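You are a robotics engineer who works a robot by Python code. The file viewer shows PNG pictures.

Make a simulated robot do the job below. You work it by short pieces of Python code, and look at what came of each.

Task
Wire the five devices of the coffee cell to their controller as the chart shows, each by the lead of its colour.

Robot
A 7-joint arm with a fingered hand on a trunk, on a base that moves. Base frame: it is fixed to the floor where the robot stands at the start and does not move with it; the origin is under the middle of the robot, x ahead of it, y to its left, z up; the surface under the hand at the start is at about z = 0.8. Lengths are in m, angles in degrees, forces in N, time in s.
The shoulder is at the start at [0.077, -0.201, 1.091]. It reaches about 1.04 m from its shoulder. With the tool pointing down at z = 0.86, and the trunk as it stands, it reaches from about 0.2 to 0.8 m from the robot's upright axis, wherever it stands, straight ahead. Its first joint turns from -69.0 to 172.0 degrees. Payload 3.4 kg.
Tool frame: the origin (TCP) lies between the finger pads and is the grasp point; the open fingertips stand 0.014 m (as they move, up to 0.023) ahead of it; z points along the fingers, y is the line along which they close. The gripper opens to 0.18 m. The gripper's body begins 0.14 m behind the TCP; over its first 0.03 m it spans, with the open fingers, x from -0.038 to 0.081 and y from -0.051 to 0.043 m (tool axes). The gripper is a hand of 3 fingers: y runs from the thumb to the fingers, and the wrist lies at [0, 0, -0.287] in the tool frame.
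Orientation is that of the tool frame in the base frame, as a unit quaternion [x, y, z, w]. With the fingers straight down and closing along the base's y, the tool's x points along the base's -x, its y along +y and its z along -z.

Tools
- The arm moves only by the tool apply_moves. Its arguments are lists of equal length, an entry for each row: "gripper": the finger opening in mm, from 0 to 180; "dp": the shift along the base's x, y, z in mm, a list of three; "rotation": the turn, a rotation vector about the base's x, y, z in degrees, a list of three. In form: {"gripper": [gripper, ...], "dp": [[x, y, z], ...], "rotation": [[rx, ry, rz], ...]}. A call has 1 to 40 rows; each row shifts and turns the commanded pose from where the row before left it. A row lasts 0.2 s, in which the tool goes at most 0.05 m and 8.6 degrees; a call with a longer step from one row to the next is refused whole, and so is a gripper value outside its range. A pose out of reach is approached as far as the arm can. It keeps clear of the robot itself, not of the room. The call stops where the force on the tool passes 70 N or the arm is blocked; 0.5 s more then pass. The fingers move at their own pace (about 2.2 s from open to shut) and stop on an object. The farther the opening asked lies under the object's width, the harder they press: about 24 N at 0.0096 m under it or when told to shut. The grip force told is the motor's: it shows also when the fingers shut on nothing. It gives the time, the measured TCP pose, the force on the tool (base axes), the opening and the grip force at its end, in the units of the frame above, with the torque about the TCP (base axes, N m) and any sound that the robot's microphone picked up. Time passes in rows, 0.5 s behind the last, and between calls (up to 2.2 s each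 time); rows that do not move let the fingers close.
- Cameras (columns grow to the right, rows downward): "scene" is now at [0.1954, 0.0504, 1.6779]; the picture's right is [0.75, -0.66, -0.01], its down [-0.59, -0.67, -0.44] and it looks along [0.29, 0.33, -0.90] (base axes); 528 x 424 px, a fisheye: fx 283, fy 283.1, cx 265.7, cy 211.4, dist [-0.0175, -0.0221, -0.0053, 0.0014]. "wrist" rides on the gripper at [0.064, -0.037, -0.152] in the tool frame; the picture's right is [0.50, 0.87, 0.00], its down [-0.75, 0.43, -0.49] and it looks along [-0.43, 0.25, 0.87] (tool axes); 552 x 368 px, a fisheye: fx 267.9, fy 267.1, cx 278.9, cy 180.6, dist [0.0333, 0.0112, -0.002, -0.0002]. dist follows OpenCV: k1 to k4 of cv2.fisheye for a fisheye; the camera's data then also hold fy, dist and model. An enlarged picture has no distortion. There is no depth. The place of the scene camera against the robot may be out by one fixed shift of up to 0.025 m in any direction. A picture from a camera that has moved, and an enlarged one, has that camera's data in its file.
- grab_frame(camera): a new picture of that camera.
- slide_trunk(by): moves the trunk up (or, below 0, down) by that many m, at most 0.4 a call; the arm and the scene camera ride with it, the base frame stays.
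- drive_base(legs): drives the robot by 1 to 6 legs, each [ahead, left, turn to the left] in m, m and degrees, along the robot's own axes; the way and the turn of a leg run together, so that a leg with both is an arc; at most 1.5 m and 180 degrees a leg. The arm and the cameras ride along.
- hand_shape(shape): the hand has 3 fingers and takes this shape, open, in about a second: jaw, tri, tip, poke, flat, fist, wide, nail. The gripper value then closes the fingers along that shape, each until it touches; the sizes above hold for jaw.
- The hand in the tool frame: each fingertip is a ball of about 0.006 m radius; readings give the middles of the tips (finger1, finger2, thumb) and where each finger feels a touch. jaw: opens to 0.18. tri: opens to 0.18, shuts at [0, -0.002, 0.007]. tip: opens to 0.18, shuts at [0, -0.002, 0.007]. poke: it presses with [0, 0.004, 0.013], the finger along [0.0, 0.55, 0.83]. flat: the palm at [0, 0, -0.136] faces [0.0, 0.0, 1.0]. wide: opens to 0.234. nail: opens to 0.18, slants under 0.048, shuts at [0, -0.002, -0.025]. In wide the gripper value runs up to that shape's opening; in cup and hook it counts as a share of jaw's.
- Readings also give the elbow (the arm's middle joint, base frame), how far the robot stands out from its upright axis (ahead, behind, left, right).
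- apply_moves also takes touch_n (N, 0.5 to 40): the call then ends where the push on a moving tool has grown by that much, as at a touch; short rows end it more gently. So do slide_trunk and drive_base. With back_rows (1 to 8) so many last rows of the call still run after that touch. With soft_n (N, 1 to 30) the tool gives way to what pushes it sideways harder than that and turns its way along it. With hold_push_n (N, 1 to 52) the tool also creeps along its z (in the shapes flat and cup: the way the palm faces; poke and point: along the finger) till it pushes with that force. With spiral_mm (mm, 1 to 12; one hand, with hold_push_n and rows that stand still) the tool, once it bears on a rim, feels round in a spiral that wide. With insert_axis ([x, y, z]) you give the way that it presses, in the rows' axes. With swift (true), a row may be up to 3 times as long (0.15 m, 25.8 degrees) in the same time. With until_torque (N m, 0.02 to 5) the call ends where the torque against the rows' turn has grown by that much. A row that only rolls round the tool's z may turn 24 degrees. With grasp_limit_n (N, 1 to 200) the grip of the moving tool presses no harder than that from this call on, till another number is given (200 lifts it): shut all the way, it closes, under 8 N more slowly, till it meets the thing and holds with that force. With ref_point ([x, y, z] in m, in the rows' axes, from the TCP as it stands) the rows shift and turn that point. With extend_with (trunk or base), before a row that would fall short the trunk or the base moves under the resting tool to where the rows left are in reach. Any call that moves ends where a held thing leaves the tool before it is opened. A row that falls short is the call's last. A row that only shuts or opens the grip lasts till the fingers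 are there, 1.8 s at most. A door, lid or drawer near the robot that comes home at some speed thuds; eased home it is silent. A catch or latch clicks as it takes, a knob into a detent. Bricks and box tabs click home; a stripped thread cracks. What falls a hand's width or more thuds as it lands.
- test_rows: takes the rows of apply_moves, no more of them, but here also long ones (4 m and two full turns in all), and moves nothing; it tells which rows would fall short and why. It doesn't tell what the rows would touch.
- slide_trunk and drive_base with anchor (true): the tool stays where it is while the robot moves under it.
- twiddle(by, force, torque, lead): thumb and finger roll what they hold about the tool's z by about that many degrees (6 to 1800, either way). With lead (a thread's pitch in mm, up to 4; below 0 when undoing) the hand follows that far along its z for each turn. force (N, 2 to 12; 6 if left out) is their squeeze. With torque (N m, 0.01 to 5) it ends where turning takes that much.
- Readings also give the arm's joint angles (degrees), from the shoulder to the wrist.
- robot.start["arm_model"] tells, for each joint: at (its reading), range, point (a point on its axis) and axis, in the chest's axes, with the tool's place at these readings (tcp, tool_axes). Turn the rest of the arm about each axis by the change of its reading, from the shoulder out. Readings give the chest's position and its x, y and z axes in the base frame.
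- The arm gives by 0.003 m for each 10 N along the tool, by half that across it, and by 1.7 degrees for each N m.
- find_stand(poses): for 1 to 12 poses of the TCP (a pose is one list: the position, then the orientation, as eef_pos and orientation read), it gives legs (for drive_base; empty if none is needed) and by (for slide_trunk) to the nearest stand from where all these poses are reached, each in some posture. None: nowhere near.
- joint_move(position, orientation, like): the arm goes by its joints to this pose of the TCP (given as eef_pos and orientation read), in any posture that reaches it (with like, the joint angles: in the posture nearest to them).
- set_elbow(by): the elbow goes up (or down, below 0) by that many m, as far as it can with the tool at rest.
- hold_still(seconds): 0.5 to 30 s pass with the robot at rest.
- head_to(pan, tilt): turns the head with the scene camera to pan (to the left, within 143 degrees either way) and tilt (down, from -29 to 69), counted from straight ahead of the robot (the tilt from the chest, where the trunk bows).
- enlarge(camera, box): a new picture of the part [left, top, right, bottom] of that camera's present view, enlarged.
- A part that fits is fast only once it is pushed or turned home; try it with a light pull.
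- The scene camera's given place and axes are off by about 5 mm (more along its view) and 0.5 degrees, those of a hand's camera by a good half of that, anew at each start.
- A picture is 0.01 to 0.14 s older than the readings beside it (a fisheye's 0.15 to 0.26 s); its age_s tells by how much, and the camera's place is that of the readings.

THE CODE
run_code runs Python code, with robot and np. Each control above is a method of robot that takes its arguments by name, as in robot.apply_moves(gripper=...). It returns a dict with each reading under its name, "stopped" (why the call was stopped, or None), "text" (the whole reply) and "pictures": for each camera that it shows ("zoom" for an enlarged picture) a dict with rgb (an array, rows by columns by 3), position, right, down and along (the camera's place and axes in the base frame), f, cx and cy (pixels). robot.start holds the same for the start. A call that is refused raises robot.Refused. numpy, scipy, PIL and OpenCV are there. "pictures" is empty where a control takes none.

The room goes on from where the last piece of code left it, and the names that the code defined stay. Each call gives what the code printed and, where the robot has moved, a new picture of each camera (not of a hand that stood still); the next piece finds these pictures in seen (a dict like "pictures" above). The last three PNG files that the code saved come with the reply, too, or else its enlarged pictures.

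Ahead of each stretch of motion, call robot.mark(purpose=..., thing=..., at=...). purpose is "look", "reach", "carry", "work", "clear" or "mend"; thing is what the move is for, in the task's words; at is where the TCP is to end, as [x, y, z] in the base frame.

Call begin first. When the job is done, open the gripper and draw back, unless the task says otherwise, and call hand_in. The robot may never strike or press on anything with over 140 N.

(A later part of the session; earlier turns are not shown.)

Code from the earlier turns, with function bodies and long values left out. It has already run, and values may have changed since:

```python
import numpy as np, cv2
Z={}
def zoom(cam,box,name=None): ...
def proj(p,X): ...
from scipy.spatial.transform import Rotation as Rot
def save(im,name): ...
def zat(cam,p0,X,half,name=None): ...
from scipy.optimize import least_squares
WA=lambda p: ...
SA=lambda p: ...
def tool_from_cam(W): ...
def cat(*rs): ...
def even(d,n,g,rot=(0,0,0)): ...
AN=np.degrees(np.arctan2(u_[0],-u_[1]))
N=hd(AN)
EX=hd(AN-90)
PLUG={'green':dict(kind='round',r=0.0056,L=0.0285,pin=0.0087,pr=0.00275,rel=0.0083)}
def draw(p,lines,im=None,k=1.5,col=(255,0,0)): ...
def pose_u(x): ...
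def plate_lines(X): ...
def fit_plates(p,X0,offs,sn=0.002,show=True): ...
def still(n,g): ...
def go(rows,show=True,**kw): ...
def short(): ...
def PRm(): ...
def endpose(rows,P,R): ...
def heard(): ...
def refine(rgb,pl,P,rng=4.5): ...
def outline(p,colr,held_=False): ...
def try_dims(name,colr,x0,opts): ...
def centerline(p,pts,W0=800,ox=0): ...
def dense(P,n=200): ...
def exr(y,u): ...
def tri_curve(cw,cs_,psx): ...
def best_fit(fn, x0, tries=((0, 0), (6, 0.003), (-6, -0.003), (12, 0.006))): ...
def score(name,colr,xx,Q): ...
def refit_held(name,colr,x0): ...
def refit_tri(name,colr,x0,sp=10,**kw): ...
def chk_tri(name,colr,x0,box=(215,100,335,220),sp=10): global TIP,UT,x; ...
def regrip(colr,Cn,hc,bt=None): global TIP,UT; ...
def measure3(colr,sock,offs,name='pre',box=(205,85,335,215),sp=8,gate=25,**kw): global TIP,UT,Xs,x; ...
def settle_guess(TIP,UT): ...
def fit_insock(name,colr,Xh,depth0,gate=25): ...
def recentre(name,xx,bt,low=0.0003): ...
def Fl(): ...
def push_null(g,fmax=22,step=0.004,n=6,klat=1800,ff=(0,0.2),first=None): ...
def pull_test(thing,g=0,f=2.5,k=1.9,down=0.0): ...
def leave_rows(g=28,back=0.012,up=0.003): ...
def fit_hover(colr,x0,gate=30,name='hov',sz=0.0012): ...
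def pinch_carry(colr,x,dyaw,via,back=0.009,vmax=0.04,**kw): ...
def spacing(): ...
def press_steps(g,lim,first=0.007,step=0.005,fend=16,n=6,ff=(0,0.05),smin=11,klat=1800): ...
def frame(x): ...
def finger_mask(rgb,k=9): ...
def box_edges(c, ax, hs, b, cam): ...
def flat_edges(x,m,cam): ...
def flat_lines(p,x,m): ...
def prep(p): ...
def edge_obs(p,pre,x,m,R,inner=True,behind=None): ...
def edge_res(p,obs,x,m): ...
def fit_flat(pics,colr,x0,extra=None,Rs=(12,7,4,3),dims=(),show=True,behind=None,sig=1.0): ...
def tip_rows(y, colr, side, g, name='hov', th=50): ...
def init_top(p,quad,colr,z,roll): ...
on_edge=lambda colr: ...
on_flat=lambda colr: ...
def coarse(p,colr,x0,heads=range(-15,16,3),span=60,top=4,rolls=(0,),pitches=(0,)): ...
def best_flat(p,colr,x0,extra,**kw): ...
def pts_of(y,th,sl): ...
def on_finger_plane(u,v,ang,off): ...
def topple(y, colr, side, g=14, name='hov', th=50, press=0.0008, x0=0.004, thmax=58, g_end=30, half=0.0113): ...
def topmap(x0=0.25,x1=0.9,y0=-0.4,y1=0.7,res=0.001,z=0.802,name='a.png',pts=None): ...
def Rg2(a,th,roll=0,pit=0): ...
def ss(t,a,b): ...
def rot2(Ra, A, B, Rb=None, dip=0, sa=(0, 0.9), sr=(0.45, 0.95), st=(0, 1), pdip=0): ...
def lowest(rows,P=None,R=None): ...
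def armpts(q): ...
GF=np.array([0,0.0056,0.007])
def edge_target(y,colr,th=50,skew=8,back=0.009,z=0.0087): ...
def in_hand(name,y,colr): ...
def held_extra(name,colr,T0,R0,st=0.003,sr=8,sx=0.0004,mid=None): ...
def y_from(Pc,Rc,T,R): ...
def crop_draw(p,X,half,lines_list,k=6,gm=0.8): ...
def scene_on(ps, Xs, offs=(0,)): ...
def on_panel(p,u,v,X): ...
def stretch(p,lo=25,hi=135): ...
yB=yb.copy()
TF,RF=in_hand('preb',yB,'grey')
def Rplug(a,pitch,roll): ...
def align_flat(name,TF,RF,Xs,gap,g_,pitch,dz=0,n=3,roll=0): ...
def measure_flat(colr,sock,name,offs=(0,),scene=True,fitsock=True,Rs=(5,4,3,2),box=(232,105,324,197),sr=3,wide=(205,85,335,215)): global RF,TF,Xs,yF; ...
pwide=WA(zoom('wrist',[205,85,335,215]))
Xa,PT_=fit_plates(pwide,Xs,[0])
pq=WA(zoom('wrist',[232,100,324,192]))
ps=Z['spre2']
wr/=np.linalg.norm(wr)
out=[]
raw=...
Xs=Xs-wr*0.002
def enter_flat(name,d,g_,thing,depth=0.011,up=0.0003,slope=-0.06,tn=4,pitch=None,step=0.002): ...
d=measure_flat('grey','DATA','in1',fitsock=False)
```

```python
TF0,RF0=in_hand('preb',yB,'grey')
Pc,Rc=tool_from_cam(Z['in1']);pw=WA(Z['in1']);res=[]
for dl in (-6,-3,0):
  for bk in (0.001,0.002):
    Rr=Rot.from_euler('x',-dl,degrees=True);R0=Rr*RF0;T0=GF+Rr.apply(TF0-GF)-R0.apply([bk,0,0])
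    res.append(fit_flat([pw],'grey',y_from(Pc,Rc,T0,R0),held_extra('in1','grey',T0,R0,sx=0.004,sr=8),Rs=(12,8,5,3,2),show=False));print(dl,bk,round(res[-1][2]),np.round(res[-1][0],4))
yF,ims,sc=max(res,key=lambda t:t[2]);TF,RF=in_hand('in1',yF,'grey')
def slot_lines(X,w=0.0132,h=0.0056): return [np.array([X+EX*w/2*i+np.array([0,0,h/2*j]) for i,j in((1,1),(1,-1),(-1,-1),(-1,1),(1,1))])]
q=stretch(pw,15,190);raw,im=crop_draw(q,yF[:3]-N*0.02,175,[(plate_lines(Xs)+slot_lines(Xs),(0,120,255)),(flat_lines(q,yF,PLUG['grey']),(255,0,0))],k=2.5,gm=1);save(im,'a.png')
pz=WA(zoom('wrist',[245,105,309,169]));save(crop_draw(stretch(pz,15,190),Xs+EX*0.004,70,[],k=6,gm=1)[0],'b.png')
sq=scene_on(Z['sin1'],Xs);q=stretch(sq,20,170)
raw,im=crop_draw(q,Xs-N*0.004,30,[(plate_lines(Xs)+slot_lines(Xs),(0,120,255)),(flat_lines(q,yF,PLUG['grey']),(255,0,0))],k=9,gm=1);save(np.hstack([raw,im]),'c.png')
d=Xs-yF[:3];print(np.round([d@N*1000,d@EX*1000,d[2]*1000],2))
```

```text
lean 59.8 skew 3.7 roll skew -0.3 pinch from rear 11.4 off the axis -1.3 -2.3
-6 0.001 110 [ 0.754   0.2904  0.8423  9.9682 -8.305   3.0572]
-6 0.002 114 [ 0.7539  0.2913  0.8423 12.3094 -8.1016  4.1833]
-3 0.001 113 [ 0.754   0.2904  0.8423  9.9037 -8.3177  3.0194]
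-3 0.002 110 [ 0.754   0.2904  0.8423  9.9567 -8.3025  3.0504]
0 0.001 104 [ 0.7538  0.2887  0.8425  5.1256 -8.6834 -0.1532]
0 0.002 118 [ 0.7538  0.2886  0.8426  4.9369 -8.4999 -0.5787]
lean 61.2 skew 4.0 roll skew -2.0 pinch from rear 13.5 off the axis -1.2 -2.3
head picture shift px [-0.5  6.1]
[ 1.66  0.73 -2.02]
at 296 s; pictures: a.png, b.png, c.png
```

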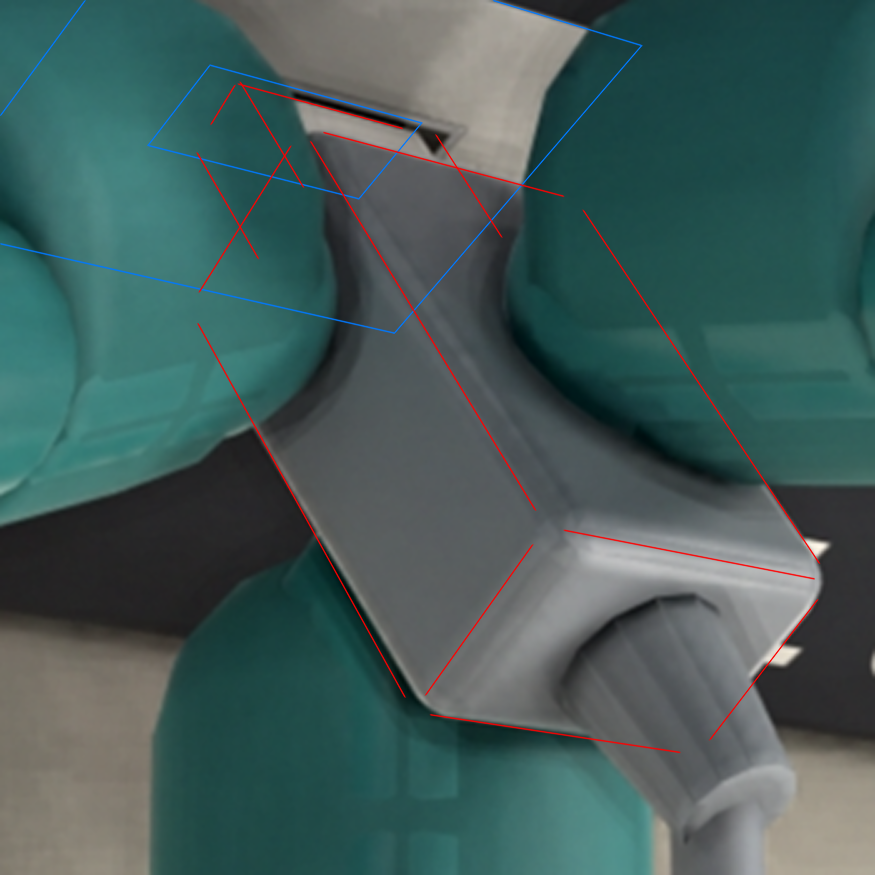

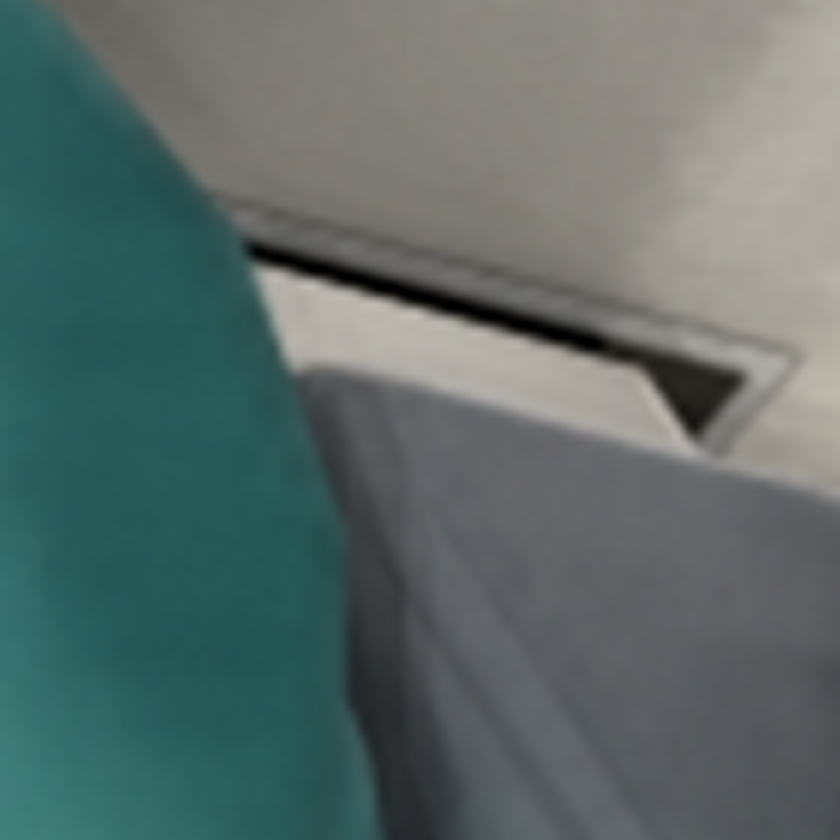

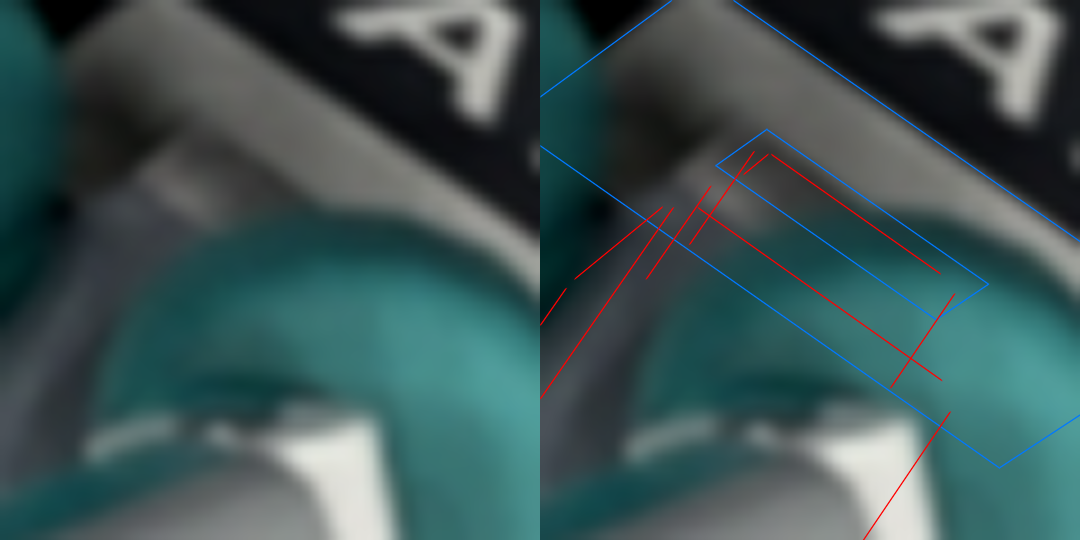

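```python
yF=res[2][0];TF,RF=in_hand('in1',yF,'grey')
def nudge(fwd,right,up,yaw=0,pitch=0,roll=0,g_=6,n=1,about=None):
    Pc,Rc=PRm();dR=Rot.from_rotvec(np.radians(np.array([0,0,yaw])+EX*pitch+N*roll));tip=Rc.apply(TF if about is None else about)
    return even((N*fwd+EX*right+np.array([0,0,up]))/1000+tip-dR.apply(tip),n,g_,np.degrees(dR.as_rotvec()))
rows=cat(nudge(-0.8,1.7,0,yaw=-4,roll=-1.5,n=2),still(1,6))
robot.mark(purpose="work",thing="grey plug into DATA",at=list(endpose(rows,*PRm())[0]))
go(rows,False);short()
def mouth(name,k=5):
    Z[name]=zoom('wrist',[232,105,324,197]);pw=WA(Z[name]);Pc,Rc=tool_from_cam(Z[name]);tip=Pc+Rc.apply(TF)
    q=stretch(pw,15,190);save(crop_draw(q,tip+EX*0.002-N*0.003,85,[],k=k,gm=1)[0],'b.png')
    p0=robot.grab_frame(camera='scene')['pictures']['scene'];Z['s'+name]=zat('scene',p0,Xs-N*0.02,30);q=stretch(SA(Z['s'+name]),20,170)
    save(crop_draw(q,Xs-N*0.008,45,[],k=7,gm=1)[0],'c.png')
def refit_hand(name,colr,dls=(-4,0,4),bks=(-0.001,0,0.001),show=True):
    global TF,RF,yF
    Pc,Rc=tool_from_cam(Z[name]);pw=WA(Z[name]);res=[]
    for dl in dls:
        for bk in bks:
            Rr=Rot.from_euler('x',-dl,degrees=True);R0=Rr*RF;T0=GF+Rr.apply(TF-GF)-R0.apply([bk,0,0])
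            res.append(fit_flat([pw],colr,y_from(Pc,Rc,T0,R0),held_extra(name,colr,T0,R0,sx=0.004,sr=8),Rs=(12,8,5,3,2),show=False))
    res.sort(key=lambda t:-t[2])
    for r_ in res[:5]: print(round(r_[2]),np.round(r_[0],4))
    yF=res[0][0];TF,RF=in_hand(name,yF,colr);q=stretch(pw,15,190)
    save(crop_draw(q,yF[:3]-N*0.02,175,[(flat_lines(q,yF,PLUG[colr]),(255,0,0))],k=2.5,gm=1)[1],'a.png');return res
mouth('in2');res=refit_hand('in2','grey')
```

```text
lean 56.3 skew 4.0 roll skew 0.5 pinch from rear 13.0 off the axis -1.0 -1.9
 t 297.6 P [0.7268, 0.2941, 0.846] F [-0.5, -0.5, -1.1] open 0.0128 grip 4.9 tips [[10.1, 5.6, 7.6], [-10.2, 6.9, 7.2], [0.0, -10.2, 6.9]] ['touch: [[0.0057, 0.0058, 0.0066], [-0.0058, 0.0065, 0.0061], [-0.0001, -0.0061, 0.009]]'] 
105 [  0.7543   0.2873   0.8412   5.8014 -11.1492  -1.2963]
103 [  0.7545   0.2871   0.8411   5.5535 -11.1202  -1.4487]
94 [ 0.7529  0.2901  0.8438  6.6995 -9.3465 -0.0225]
89 [  0.7524   0.2894   0.8438   3.7847 -10.2324  -0.3696]
80 [  0.7513   0.2882   0.8437   2.4883 -10.3426  -2.1511]
lean 56.3 skew 1.4 roll skew -2.2 pinch from rear 11.6 off the axis -0.5 -1.5
at 298 s; pictures: scene, wrist, b.png, c.png, a.png
```

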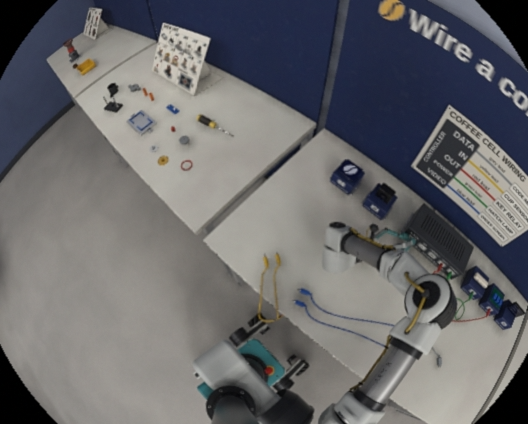

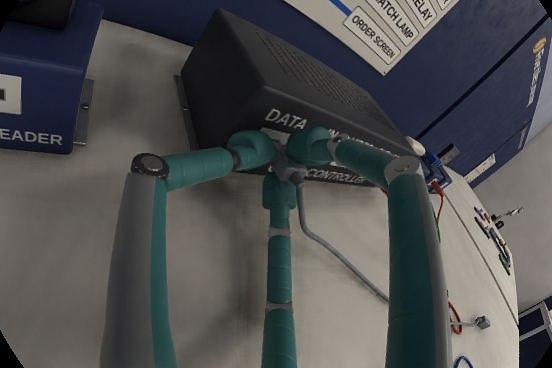

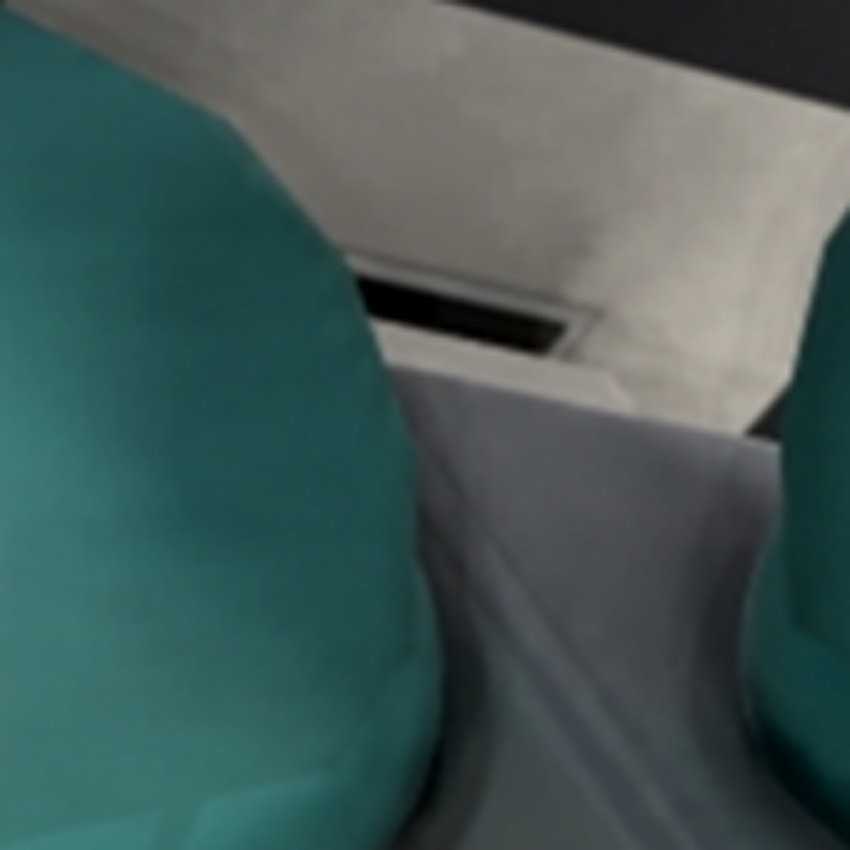

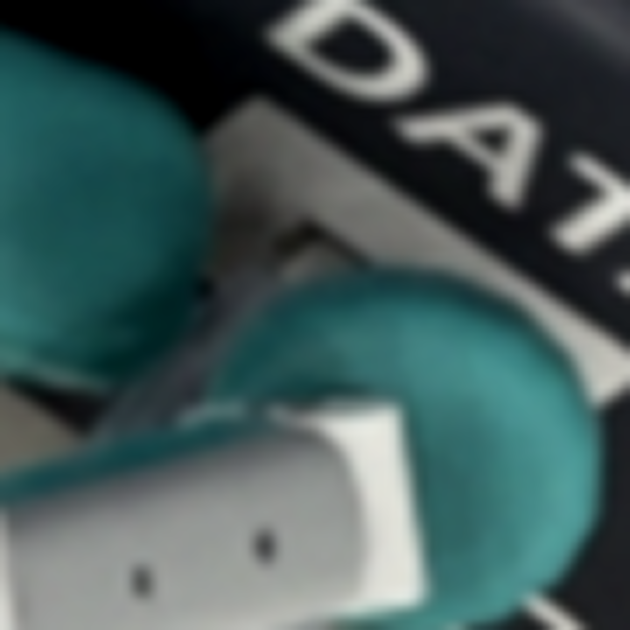

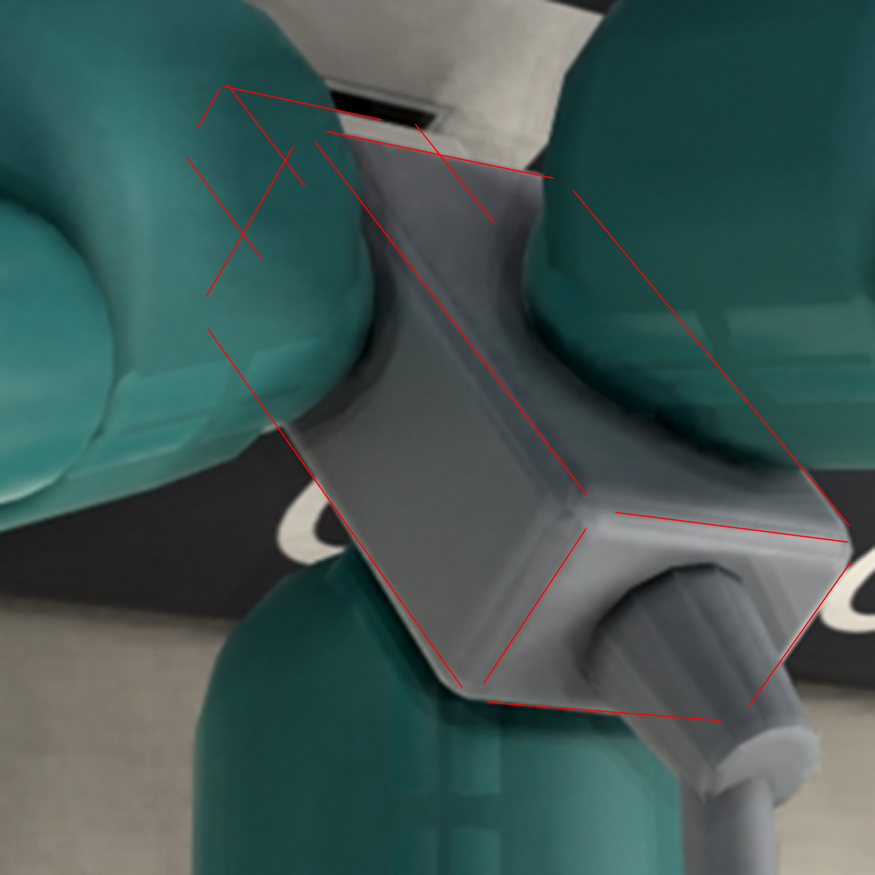

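```python
Z['in2z']=zoom('wrist',[255,125,319,189]);p=WA(Z['in2z']);q=stretch(p,15,170)
save(cv2.resize(q['rgb'],None,fx=2,fy=2,interpolation=cv2.INTER_CUBIC),'a.png');print(p['f'],Z['in2']['f'])
```

```text
2059.2 1555.9
at 298 s; pictures: a.png
```

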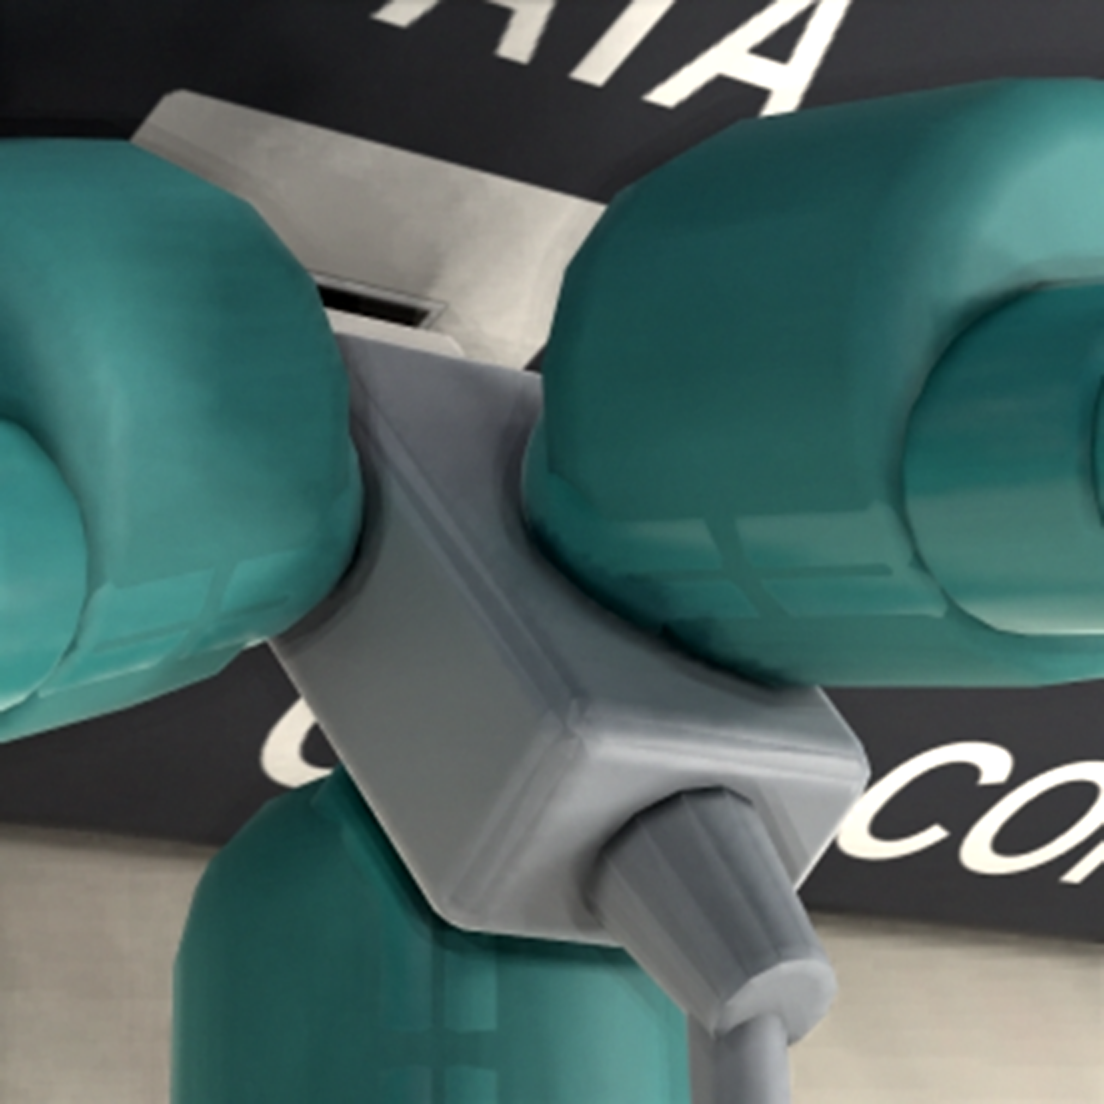

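```python
def rbox_edge(y,m,cam,key):
    u,s_,up=frame(y);F=y[:3]-u*m['pin']
    for A,B,sil,k_ in box_edges(F-u*m['L']/2,[u,s_,up],[m['L']/2,m['w']/2,m['h']/2],m['bev'],cam):
        if k_==key: return np.array([A,B])
def man_res(p,y,m,picks,k):
    u,s_,up=frame(y);cam=np.array(p['position']);r=[]
    for key,pts,sg in picks:
        pts=(np.array(pts,float)+0.5)/k-0.5
        if key=='rel': r+=list((proj(p,y[:3]-u*(m['pin']+m['L']+m['rel']))-pts[0])/sg);continue
        if key=='btip': E=np.array([y[:3]+up*m['ph']/2+s_*0.003,y[:3]+up*m['ph']/2-s_*0.003])
        elif key=='bright': E=np.array([y[:3]+up*m['ph']/2-s_*m['pw']/2,y[:3]+up*m['ph']/2-s_*m['pw']/2-u*0.005])
        else: E=rbox_edge(y,m,cam,key)
        a,b=proj(p,E);d=(b-a)/np.linalg.norm(b-a);r+=list(((pts-a)@[-d[1],d[0]])/sg)
    return np.array(r)
picks=[((0,1,-1),[(273,645),(345,762),(430,900)],0.7),((0,-1,1),[(822,688),(860,745)],0.7),((0,1,1),[(385,458),(560,690)],2),
 ((1,1,1),[(345,337),(470,360),(535,373)],0.7),((1,-1,-1),[(470,927),(610,944)],0.7),((2,-1,-1),[(860,797),(800,887)],0.7),
 ((2,-1,1),[(560,745),(462,890)],2.5),((1,1,-1),[(610,742),(850,773)],2.5),('btip',[(330,311),(447,333)],0.7),('bright',[(449,336),(466,357)],0.7),('rel',[(777,1000)],1.5)]
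m0=dict(PLUG['grey']);dims=('L','w','h','pin','pw','rel','bev')
for free in (0,1):
    def rs(v):
        m={**m0,**dict(zip(dims,v[6:]))}
        return np.r_[man_res(p,v[:6],m,picks,2),(v[6:]-[m0[k] for k in dims])/(np.array([.0005,.0003,.0003,.001,.0005,.002,.0005]) if free else np.array([1e-6,1e-6,1e-6,.001,.0005,.002,1e-6]))]
    s=least_squares(rs,np.r_[yF,[m0[k] for k in dims]],x_scale=[.001]*3+[1]*3+[.001]*7);print(np.round(s.x[:6],4),np.round(s.x[6:]*1000,2),np.round(s.fun,1),np.round(np.sqrt(np.diag(np.linalg.inv(s.jac.T@s.jac)))[:6],4))
yM=s.x[:6];mM={**m0,**dict(zip(dims,s.x[6:]))};in_hand('in2z',yM,'grey')
save(draw(q,flat_lines(q,yM,mM),k=2),'a.png')
```

```text
[  0.7526   0.2851   0.8416   1.4404 -10.8615  -4.4502] [27.4  17.   11.2   7.64 11.74  9.06  1.  ] [ 0.4 -0.2 -0.9  1.1 -1.6 -1.3  2.1 -1.3  0.7  1.   1.8 -0.4  0.4  0.5 -0.2 -1.6 -2.4 -1.8  1.  -0.8  0.7 -0.4 -1.1  0.7  0.   0.  -0.  -1.9 -0.5  0.3  0. ] [0.0002 0.0003 0.0002 0.3319 0.1672 0.3203]
[  0.7538   0.2841   0.8408   1.8071 -10.6289  -4.3104] [27.49 17.18 11.09  7.65 11.87  9.18  0.75] [ 0.5 -0.1 -0.8  1.3 -1.3 -0.9  2.5 -1.1  0.6  0.8  1.4 -1.1 -0.2  0.2 -0.2 -1.5 -2.  -1.6  1.  -0.7  0.6 -0.5 -1.1  0.7  0.2  0.6 -0.4 -1.9 -0.3  0.3 -0.5] [0.0021 0.0019 0.0015 0.5936 0.3997 0.4603]
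lean 60.2 skew 2.0 roll skew -4.4 pinch from rear 12.2 off the axis 1.0 -0.7
at 298 s; pictures: a.png
```

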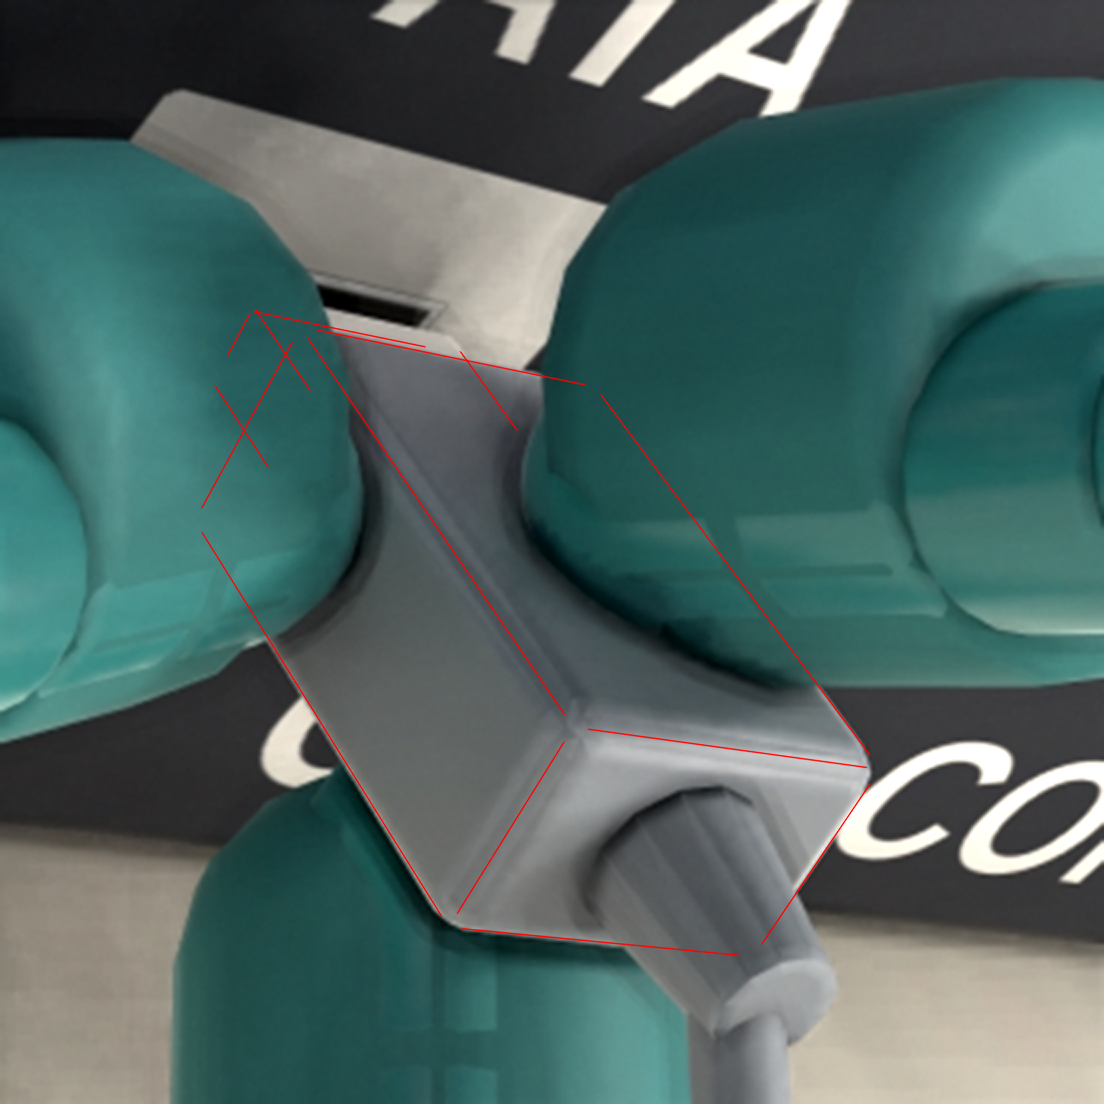

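```python
PLUG['grey'].update(pin=0.009,rel=0.0091,pw=0.0119,w=0.0171,h=0.0111,L=0.0275,bev=0.0009)
_edge_obs=edge_obs
INNER=[True]
def edge_obs(p,pre,x,m,R,inner=True,behind=None):
    o=_edge_obs(p,pre,x,m,R,INNER[0],behind)
    return o+[t for t in o if t[1]==1]*2
INNER[0]=False
yM2=yM.copy();yM2[:3]+=pose_u(yM)[0]*(0.009-mM['pin'])
yF,ims,sc=fit_flat([WA(Z['in2z'])],'grey',yM2,None,Rs=(4,3,3));TF,RF=in_hand('in2z',yF,'grey');save(ims[0],'c.png')
rows=cat(nudge(0,-1.2,0.0,yaw=3.3,roll=3.3,n=1),still(2,6))
robot.mark(purpose="work",thing="grey plug into DATA",at=list(endpose(rows,*PRm())[0]))
go(rows,False);short()
def look_mouth(name,colr='grey',Rs=(8,5,4,3),box=[255,125,319,189]):
    global TF,RF,yF
    Z[name]=zoom('wrist',box);p=WA(Z[name]);Pc,Rc=tool_from_cam(Z[name])
    yF,ims,sc=fit_flat([p],colr,y_from(Pc,Rc,TF,RF),held_extra(name,colr,TF,RF,sx=0.004,sr=8),Rs=Rs);TF,RF=in_hand(name,yF,colr)
    q=stretch(p,15,170);im=draw(q,flat_lines(q,yF,PLUG[colr]),k=1.5);save(im,'a.png')
    save(crop_draw(q,yF[:3]+EX*0.003-N*0.002,70,[],k=6,gm=1)[0],'b.png')
    p0=robot.grab_frame(camera='scene')['pictures']['scene'];Z['s'+name]=zat('scene',p0,Xs-N*0.02,30);q=stretch(SA(Z['s'+name]),20,170)
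    save(crop_draw(q,Xs-N*0.008,45,[],k=7,gm=1)[0],'c.png')
look_mouth('in3')
```

```text
flat fit [  0.7541   0.2853   0.8414   1.7047 -10.6227  -5.3257] 
 sd [0.0002 0.0002 0.0002 0.3305 0.1581 0.324 ] n [80] score 65 extra 
lean 60.3 skew 2.0 roll skew -5.4 pinch from rear 11.6 off the axis -0.2 -1.5
 t 298.7 P [0.7251, 0.293, 0.8461] F [-0.7, 0.8, 0.1] open 0.0127 grip 4.9 tips [[10.1, 5.6, 7.6], [-10.3, 6.1, 7.2], [0.0, -10.2, 6.9]] ['mean force: [-0.04, -0.12, -0.54]', 'touch: [[0.0056, 0.0057, 0.0072], [-0.0061, 0.0063, 0.0056], [0.0005, -0.0051, 0.0087]]'] 
flat fit [  0.7539   0.2867   0.8412   5.2254 -10.451   -0.5887] 
 sd [0.0002 0.0002 0.0002 0.3243 0.1662 0.3009] n [74] score 62 extra [-0.4 -0.2  0.1  0.4  0.  -0. ]
lean 60.5 skew 2.0 roll skew -4.3 pinch from rear 11.9 off the axis -0.5 -1.6
at 299 s; pictures: scene, wrist, a.png, b.png, c.png
```

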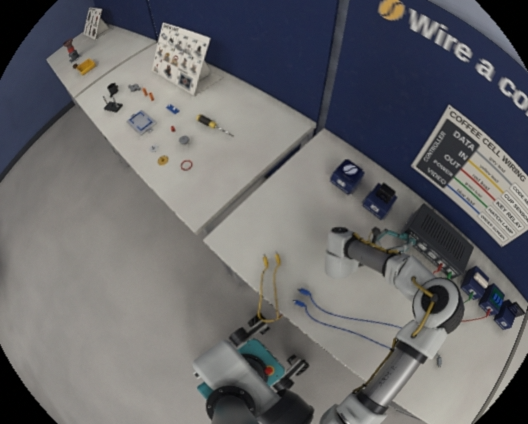

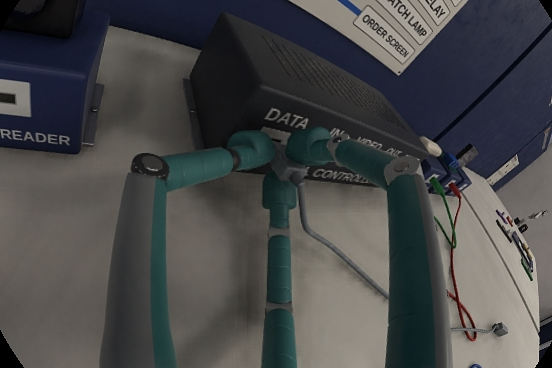

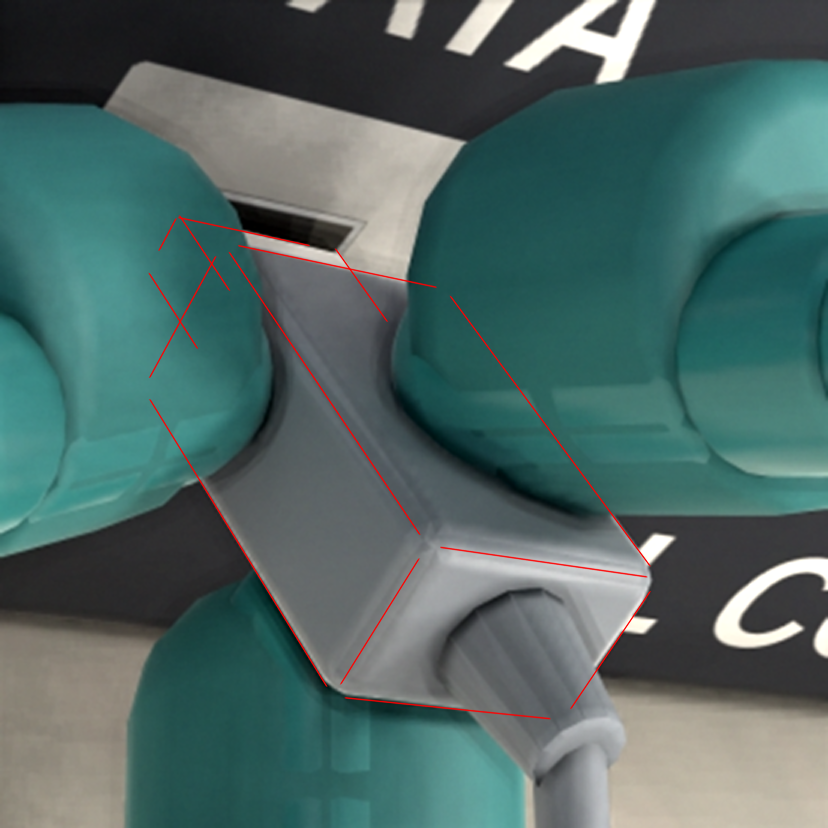

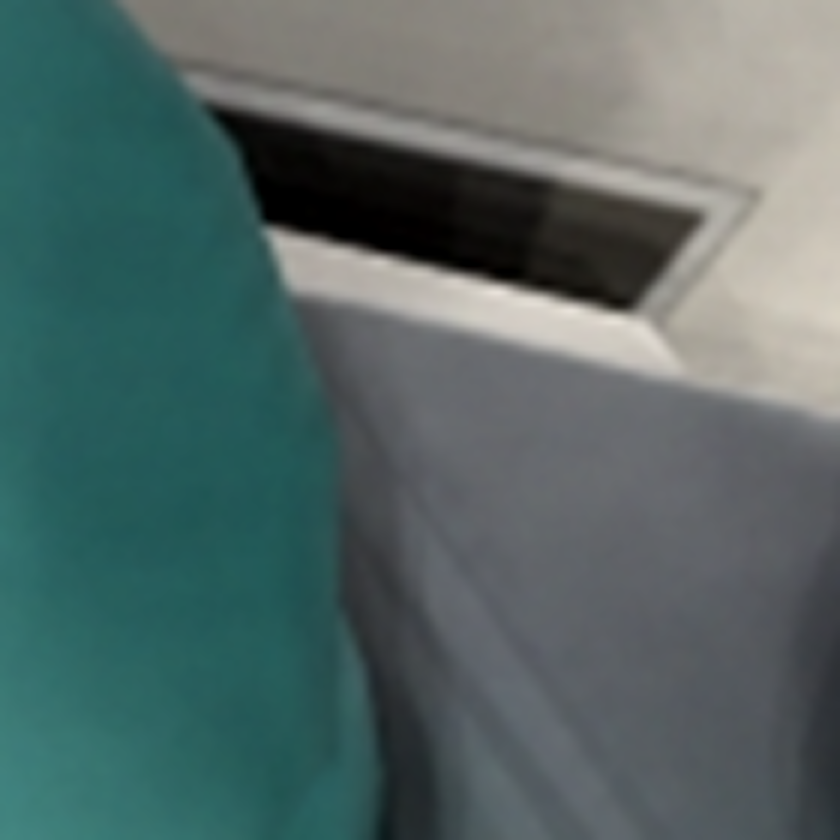

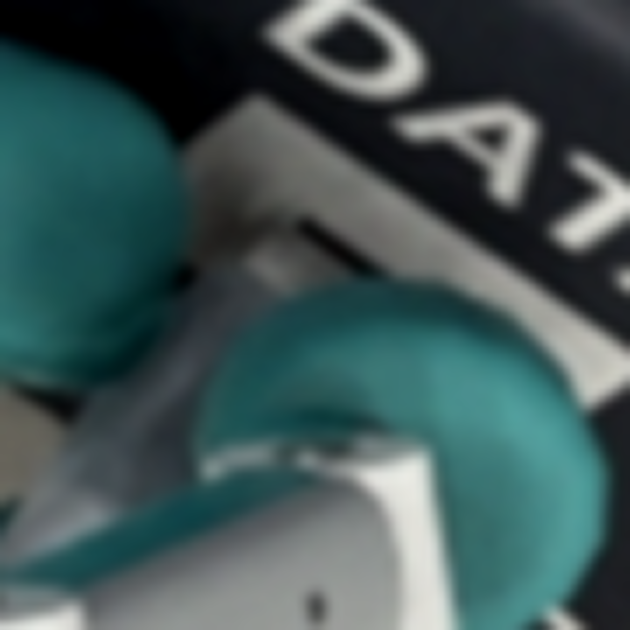

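```python
def uncrop(p,X,half,k,pt):
    u,v=proj(p,X);return np.array([int(u-half),int(v-half)])+(np.array(pt,float)+0.5)/k-0.5
def two_ray(name,w_slot,w_blade,s_slot,s_blade,sw=0.0132,sh=0.0056,colr='grey'):
    m=PLUG[colr];pw=WA(Z[name]);ps=SA(Z['s'+name]);cw=yF[:3]+EX*0.003-N*0.002;cs=Xs-N*0.008
    a=np.array(on_panel(pw,*uncrop(pw,cw,70,6,w_blade),Xs))-on_panel(pw,*uncrop(pw,cw,70,6,w_slot),Xs)
    b=np.array(on_panel(ps,*uncrop(ps,cs,45,7,s_blade),Xs))-on_panel(ps,*uncrop(ps,cs,45,7,s_slot),Xs)
    rw=Xs-pw['position'];rs=Xs-ps['position'];cl=(sw-m['pw'])/2*1000
    A=np.array([[rw@EX/(rw@N),1,0],[rw[2]/(rw@N),0,1],[rs@EX/(rs@N),1,0],[rs[2]/(rs@N),0,1]]);y_=np.r_[a[0]+cl,a[1],b[0]-cl,b[1]];W_=np.array([1/0.15,1/0.15,1/0.4,1/0.7])
    s=np.linalg.lstsq(A*W_[:,None],y_*W_,rcond=None)[0];print('seen',a,b,'-> gap of the blade top edge %.2f, right %.2f, top edge below the slot top %.2f'%(s[0],s[1],-s[2]),'res',np.round(A@s-y_,2));return s
two_ray('in3',(703,213),(645,320),(310,217),(277,232))
```

```text
seen [ 0.44 -2.34] [-0.46 -3.86] -> gap of the blade top edge 3.15, right -1.77, top edge below the slot top -0.24 res [-0.03  0.03  0.21 -0.59]
at 299 s; pictures: none, as the robot has not moved
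```

```python
Pa=PRm()[0]
rows=cat(even(N*0.0018+EX*0.0005+[0,0,0.0003],1,6),even(N*0.012+[0,0,-0.0012],6,6));print(np.round(lowest(rows)[-1].min()*1000,1))
robot.mark(purpose="work",thing="grey plug into DATA",at=list(Pa+N*0.008))
go(rows,False,touch_n=4);short();d_=PRm()[0]-Pa;print('moved',np.round([d_@N*1000,d_@EX*1000,d_[2]*1000],1),heard())
look_mouth('in4',Rs=(12,8,5,3))
```

```text
4.1
 t 300.1 P [0.7297, 0.2913, 0.8455] F [-0.3, 0.1, -0.4] open 0.0129 grip 5.3 tips [[10.1, 5.6, 7.6], [-10.8, 6.7, 7.6], [0.0, -10.2, 6.9]] ['touch: [[0.0049, 0.0063, 0.0073], [-0.0062, 0.0073, 0.0059], [-0.0004, -0.0057, 0.0091]]'] stopped in row 5: the force on the tool changed by as much as was asked; the commanded pose now lies on the row's line, as far along as the tool got
moved [ 3.5  0.9 -0.5] []
flat fit [  0.7541   0.2889   0.842    6.545  -11.7382   2.6973] 
 sd [0.0002 0.0002 0.0002 0.3792 0.1645 0.2828] n [74] score 59 extra [-0.7 -0.6  0.8  1.1  0.3  0.2]
lean 59.3 skew 0.6 roll skew -1.1 pinch from rear 14.2 off the axis -1.9 -2.8
at 300 s; pictures: scene, wrist, a.png, b.png, c.png
```

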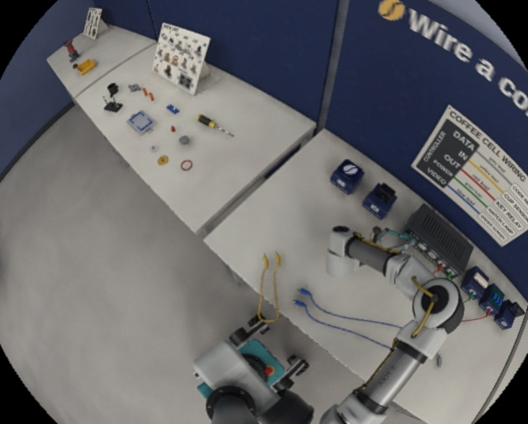

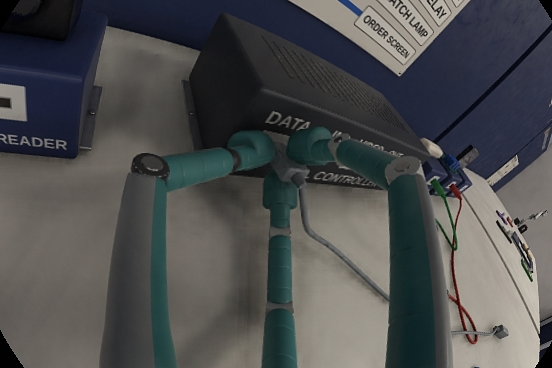

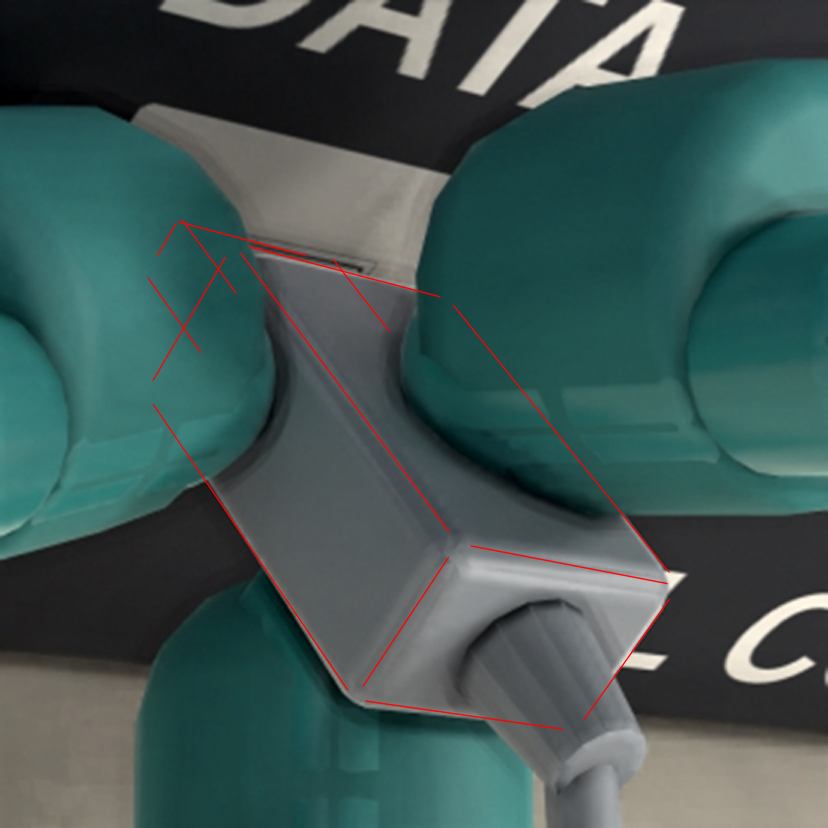

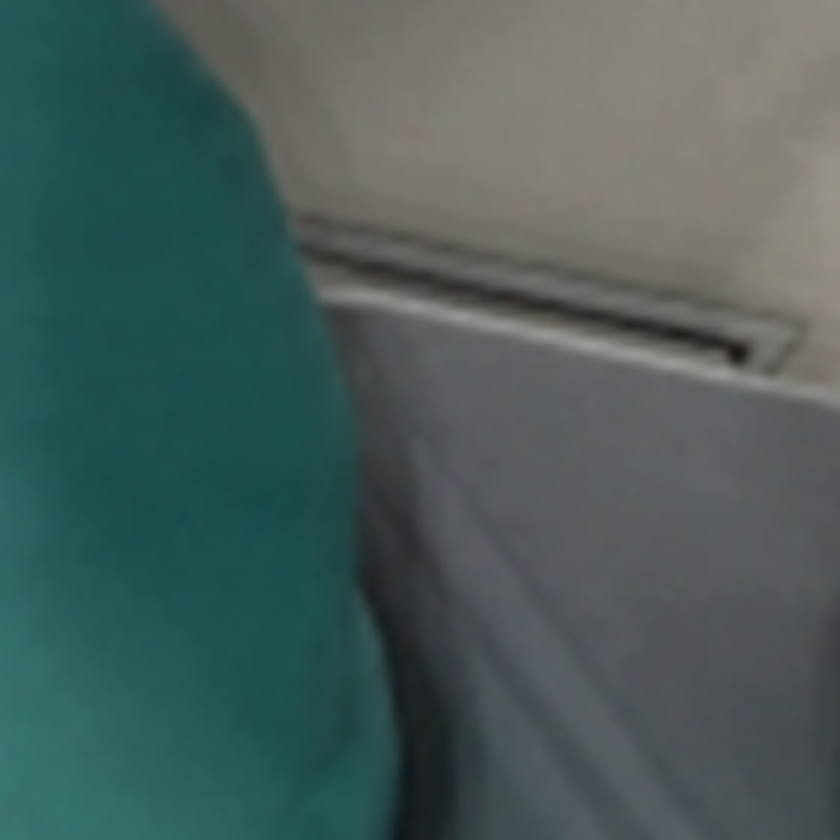

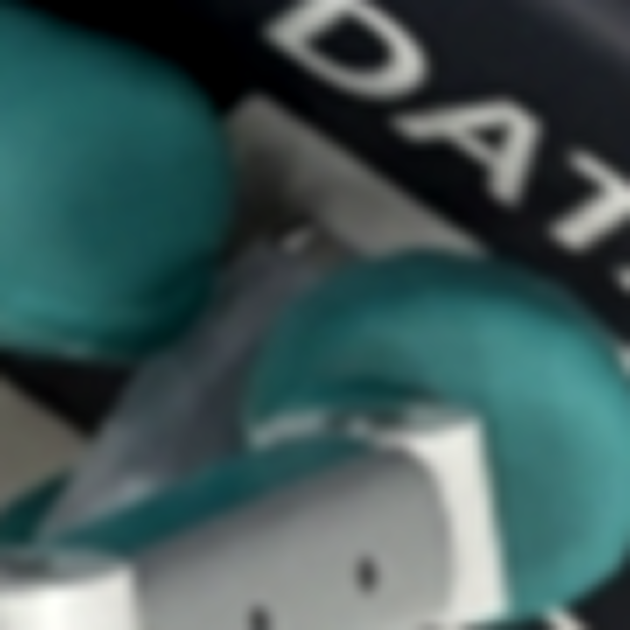

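```python
Pa=PRm()[0]
rows=cat(nudge(1.5,0,-0.5,about=GF),nudge(1.6,0,-3.0,pitch=-1.0,about=GF,n=2),still(2,6));print(np.round(lowest(rows)[-1].min()*1000,1))
robot.mark(purpose="work",thing="grey plug into DATA",at=list(endpose(rows,*PRm())[0]))
go(rows,False);short();d_=PRm()[0]-Pa;print('moved',np.round([d_@N*1000,d_@EX*1000,d_[2]*1000],1),'F',np.round(Fl(),1),heard())
T_,R_=TF.copy(),RF
Rr=Rot.from_rotvec(RF.apply([0,1,0])*np.radians(-6));TF=GF+Rr.apply(TF-GF);RF=Rr*RF
look_mouth('in5',Rs=(16,12,8,5,3))
```

```text
2.3
 t 301.3 P [0.732, 0.292, 0.8435] F [-5.6, -0.9, 1.4] open 0.0133 grip 4.8 tips [[10.0, 7.0, 7.0], [-9.3, 6.9, 6.4], [0.0, -10.2, 6.9]] ['mean force: [-4.73, -0.79, 1.43]', 'touch: [[0.0062, 0.0072, 0.0068], [-0.0054, 0.0072, 0.0067], [-0.0002, -0.0054, 0.0086]]'] 
moved [ 2.3 -0.6 -2.6] F [-4.8  0.3  1.4] []
flat fit [ 0.7552  0.2875  0.8403  1.94   -7.9553  0.9673] 
 sd [0.0002 0.0002 0.0002 0.312  0.1741 0.3084] n [94] score 77 extra [-0.7 -0.4  0.5 -0.4  0.3 -0.5]
lean 63.5 skew 5.4 roll skew -1.9 pinch from rear 15.6 off the axis -1.3 -2.8
at 301 s; pictures: scene, wrist, a.png, b.png, c.png
```

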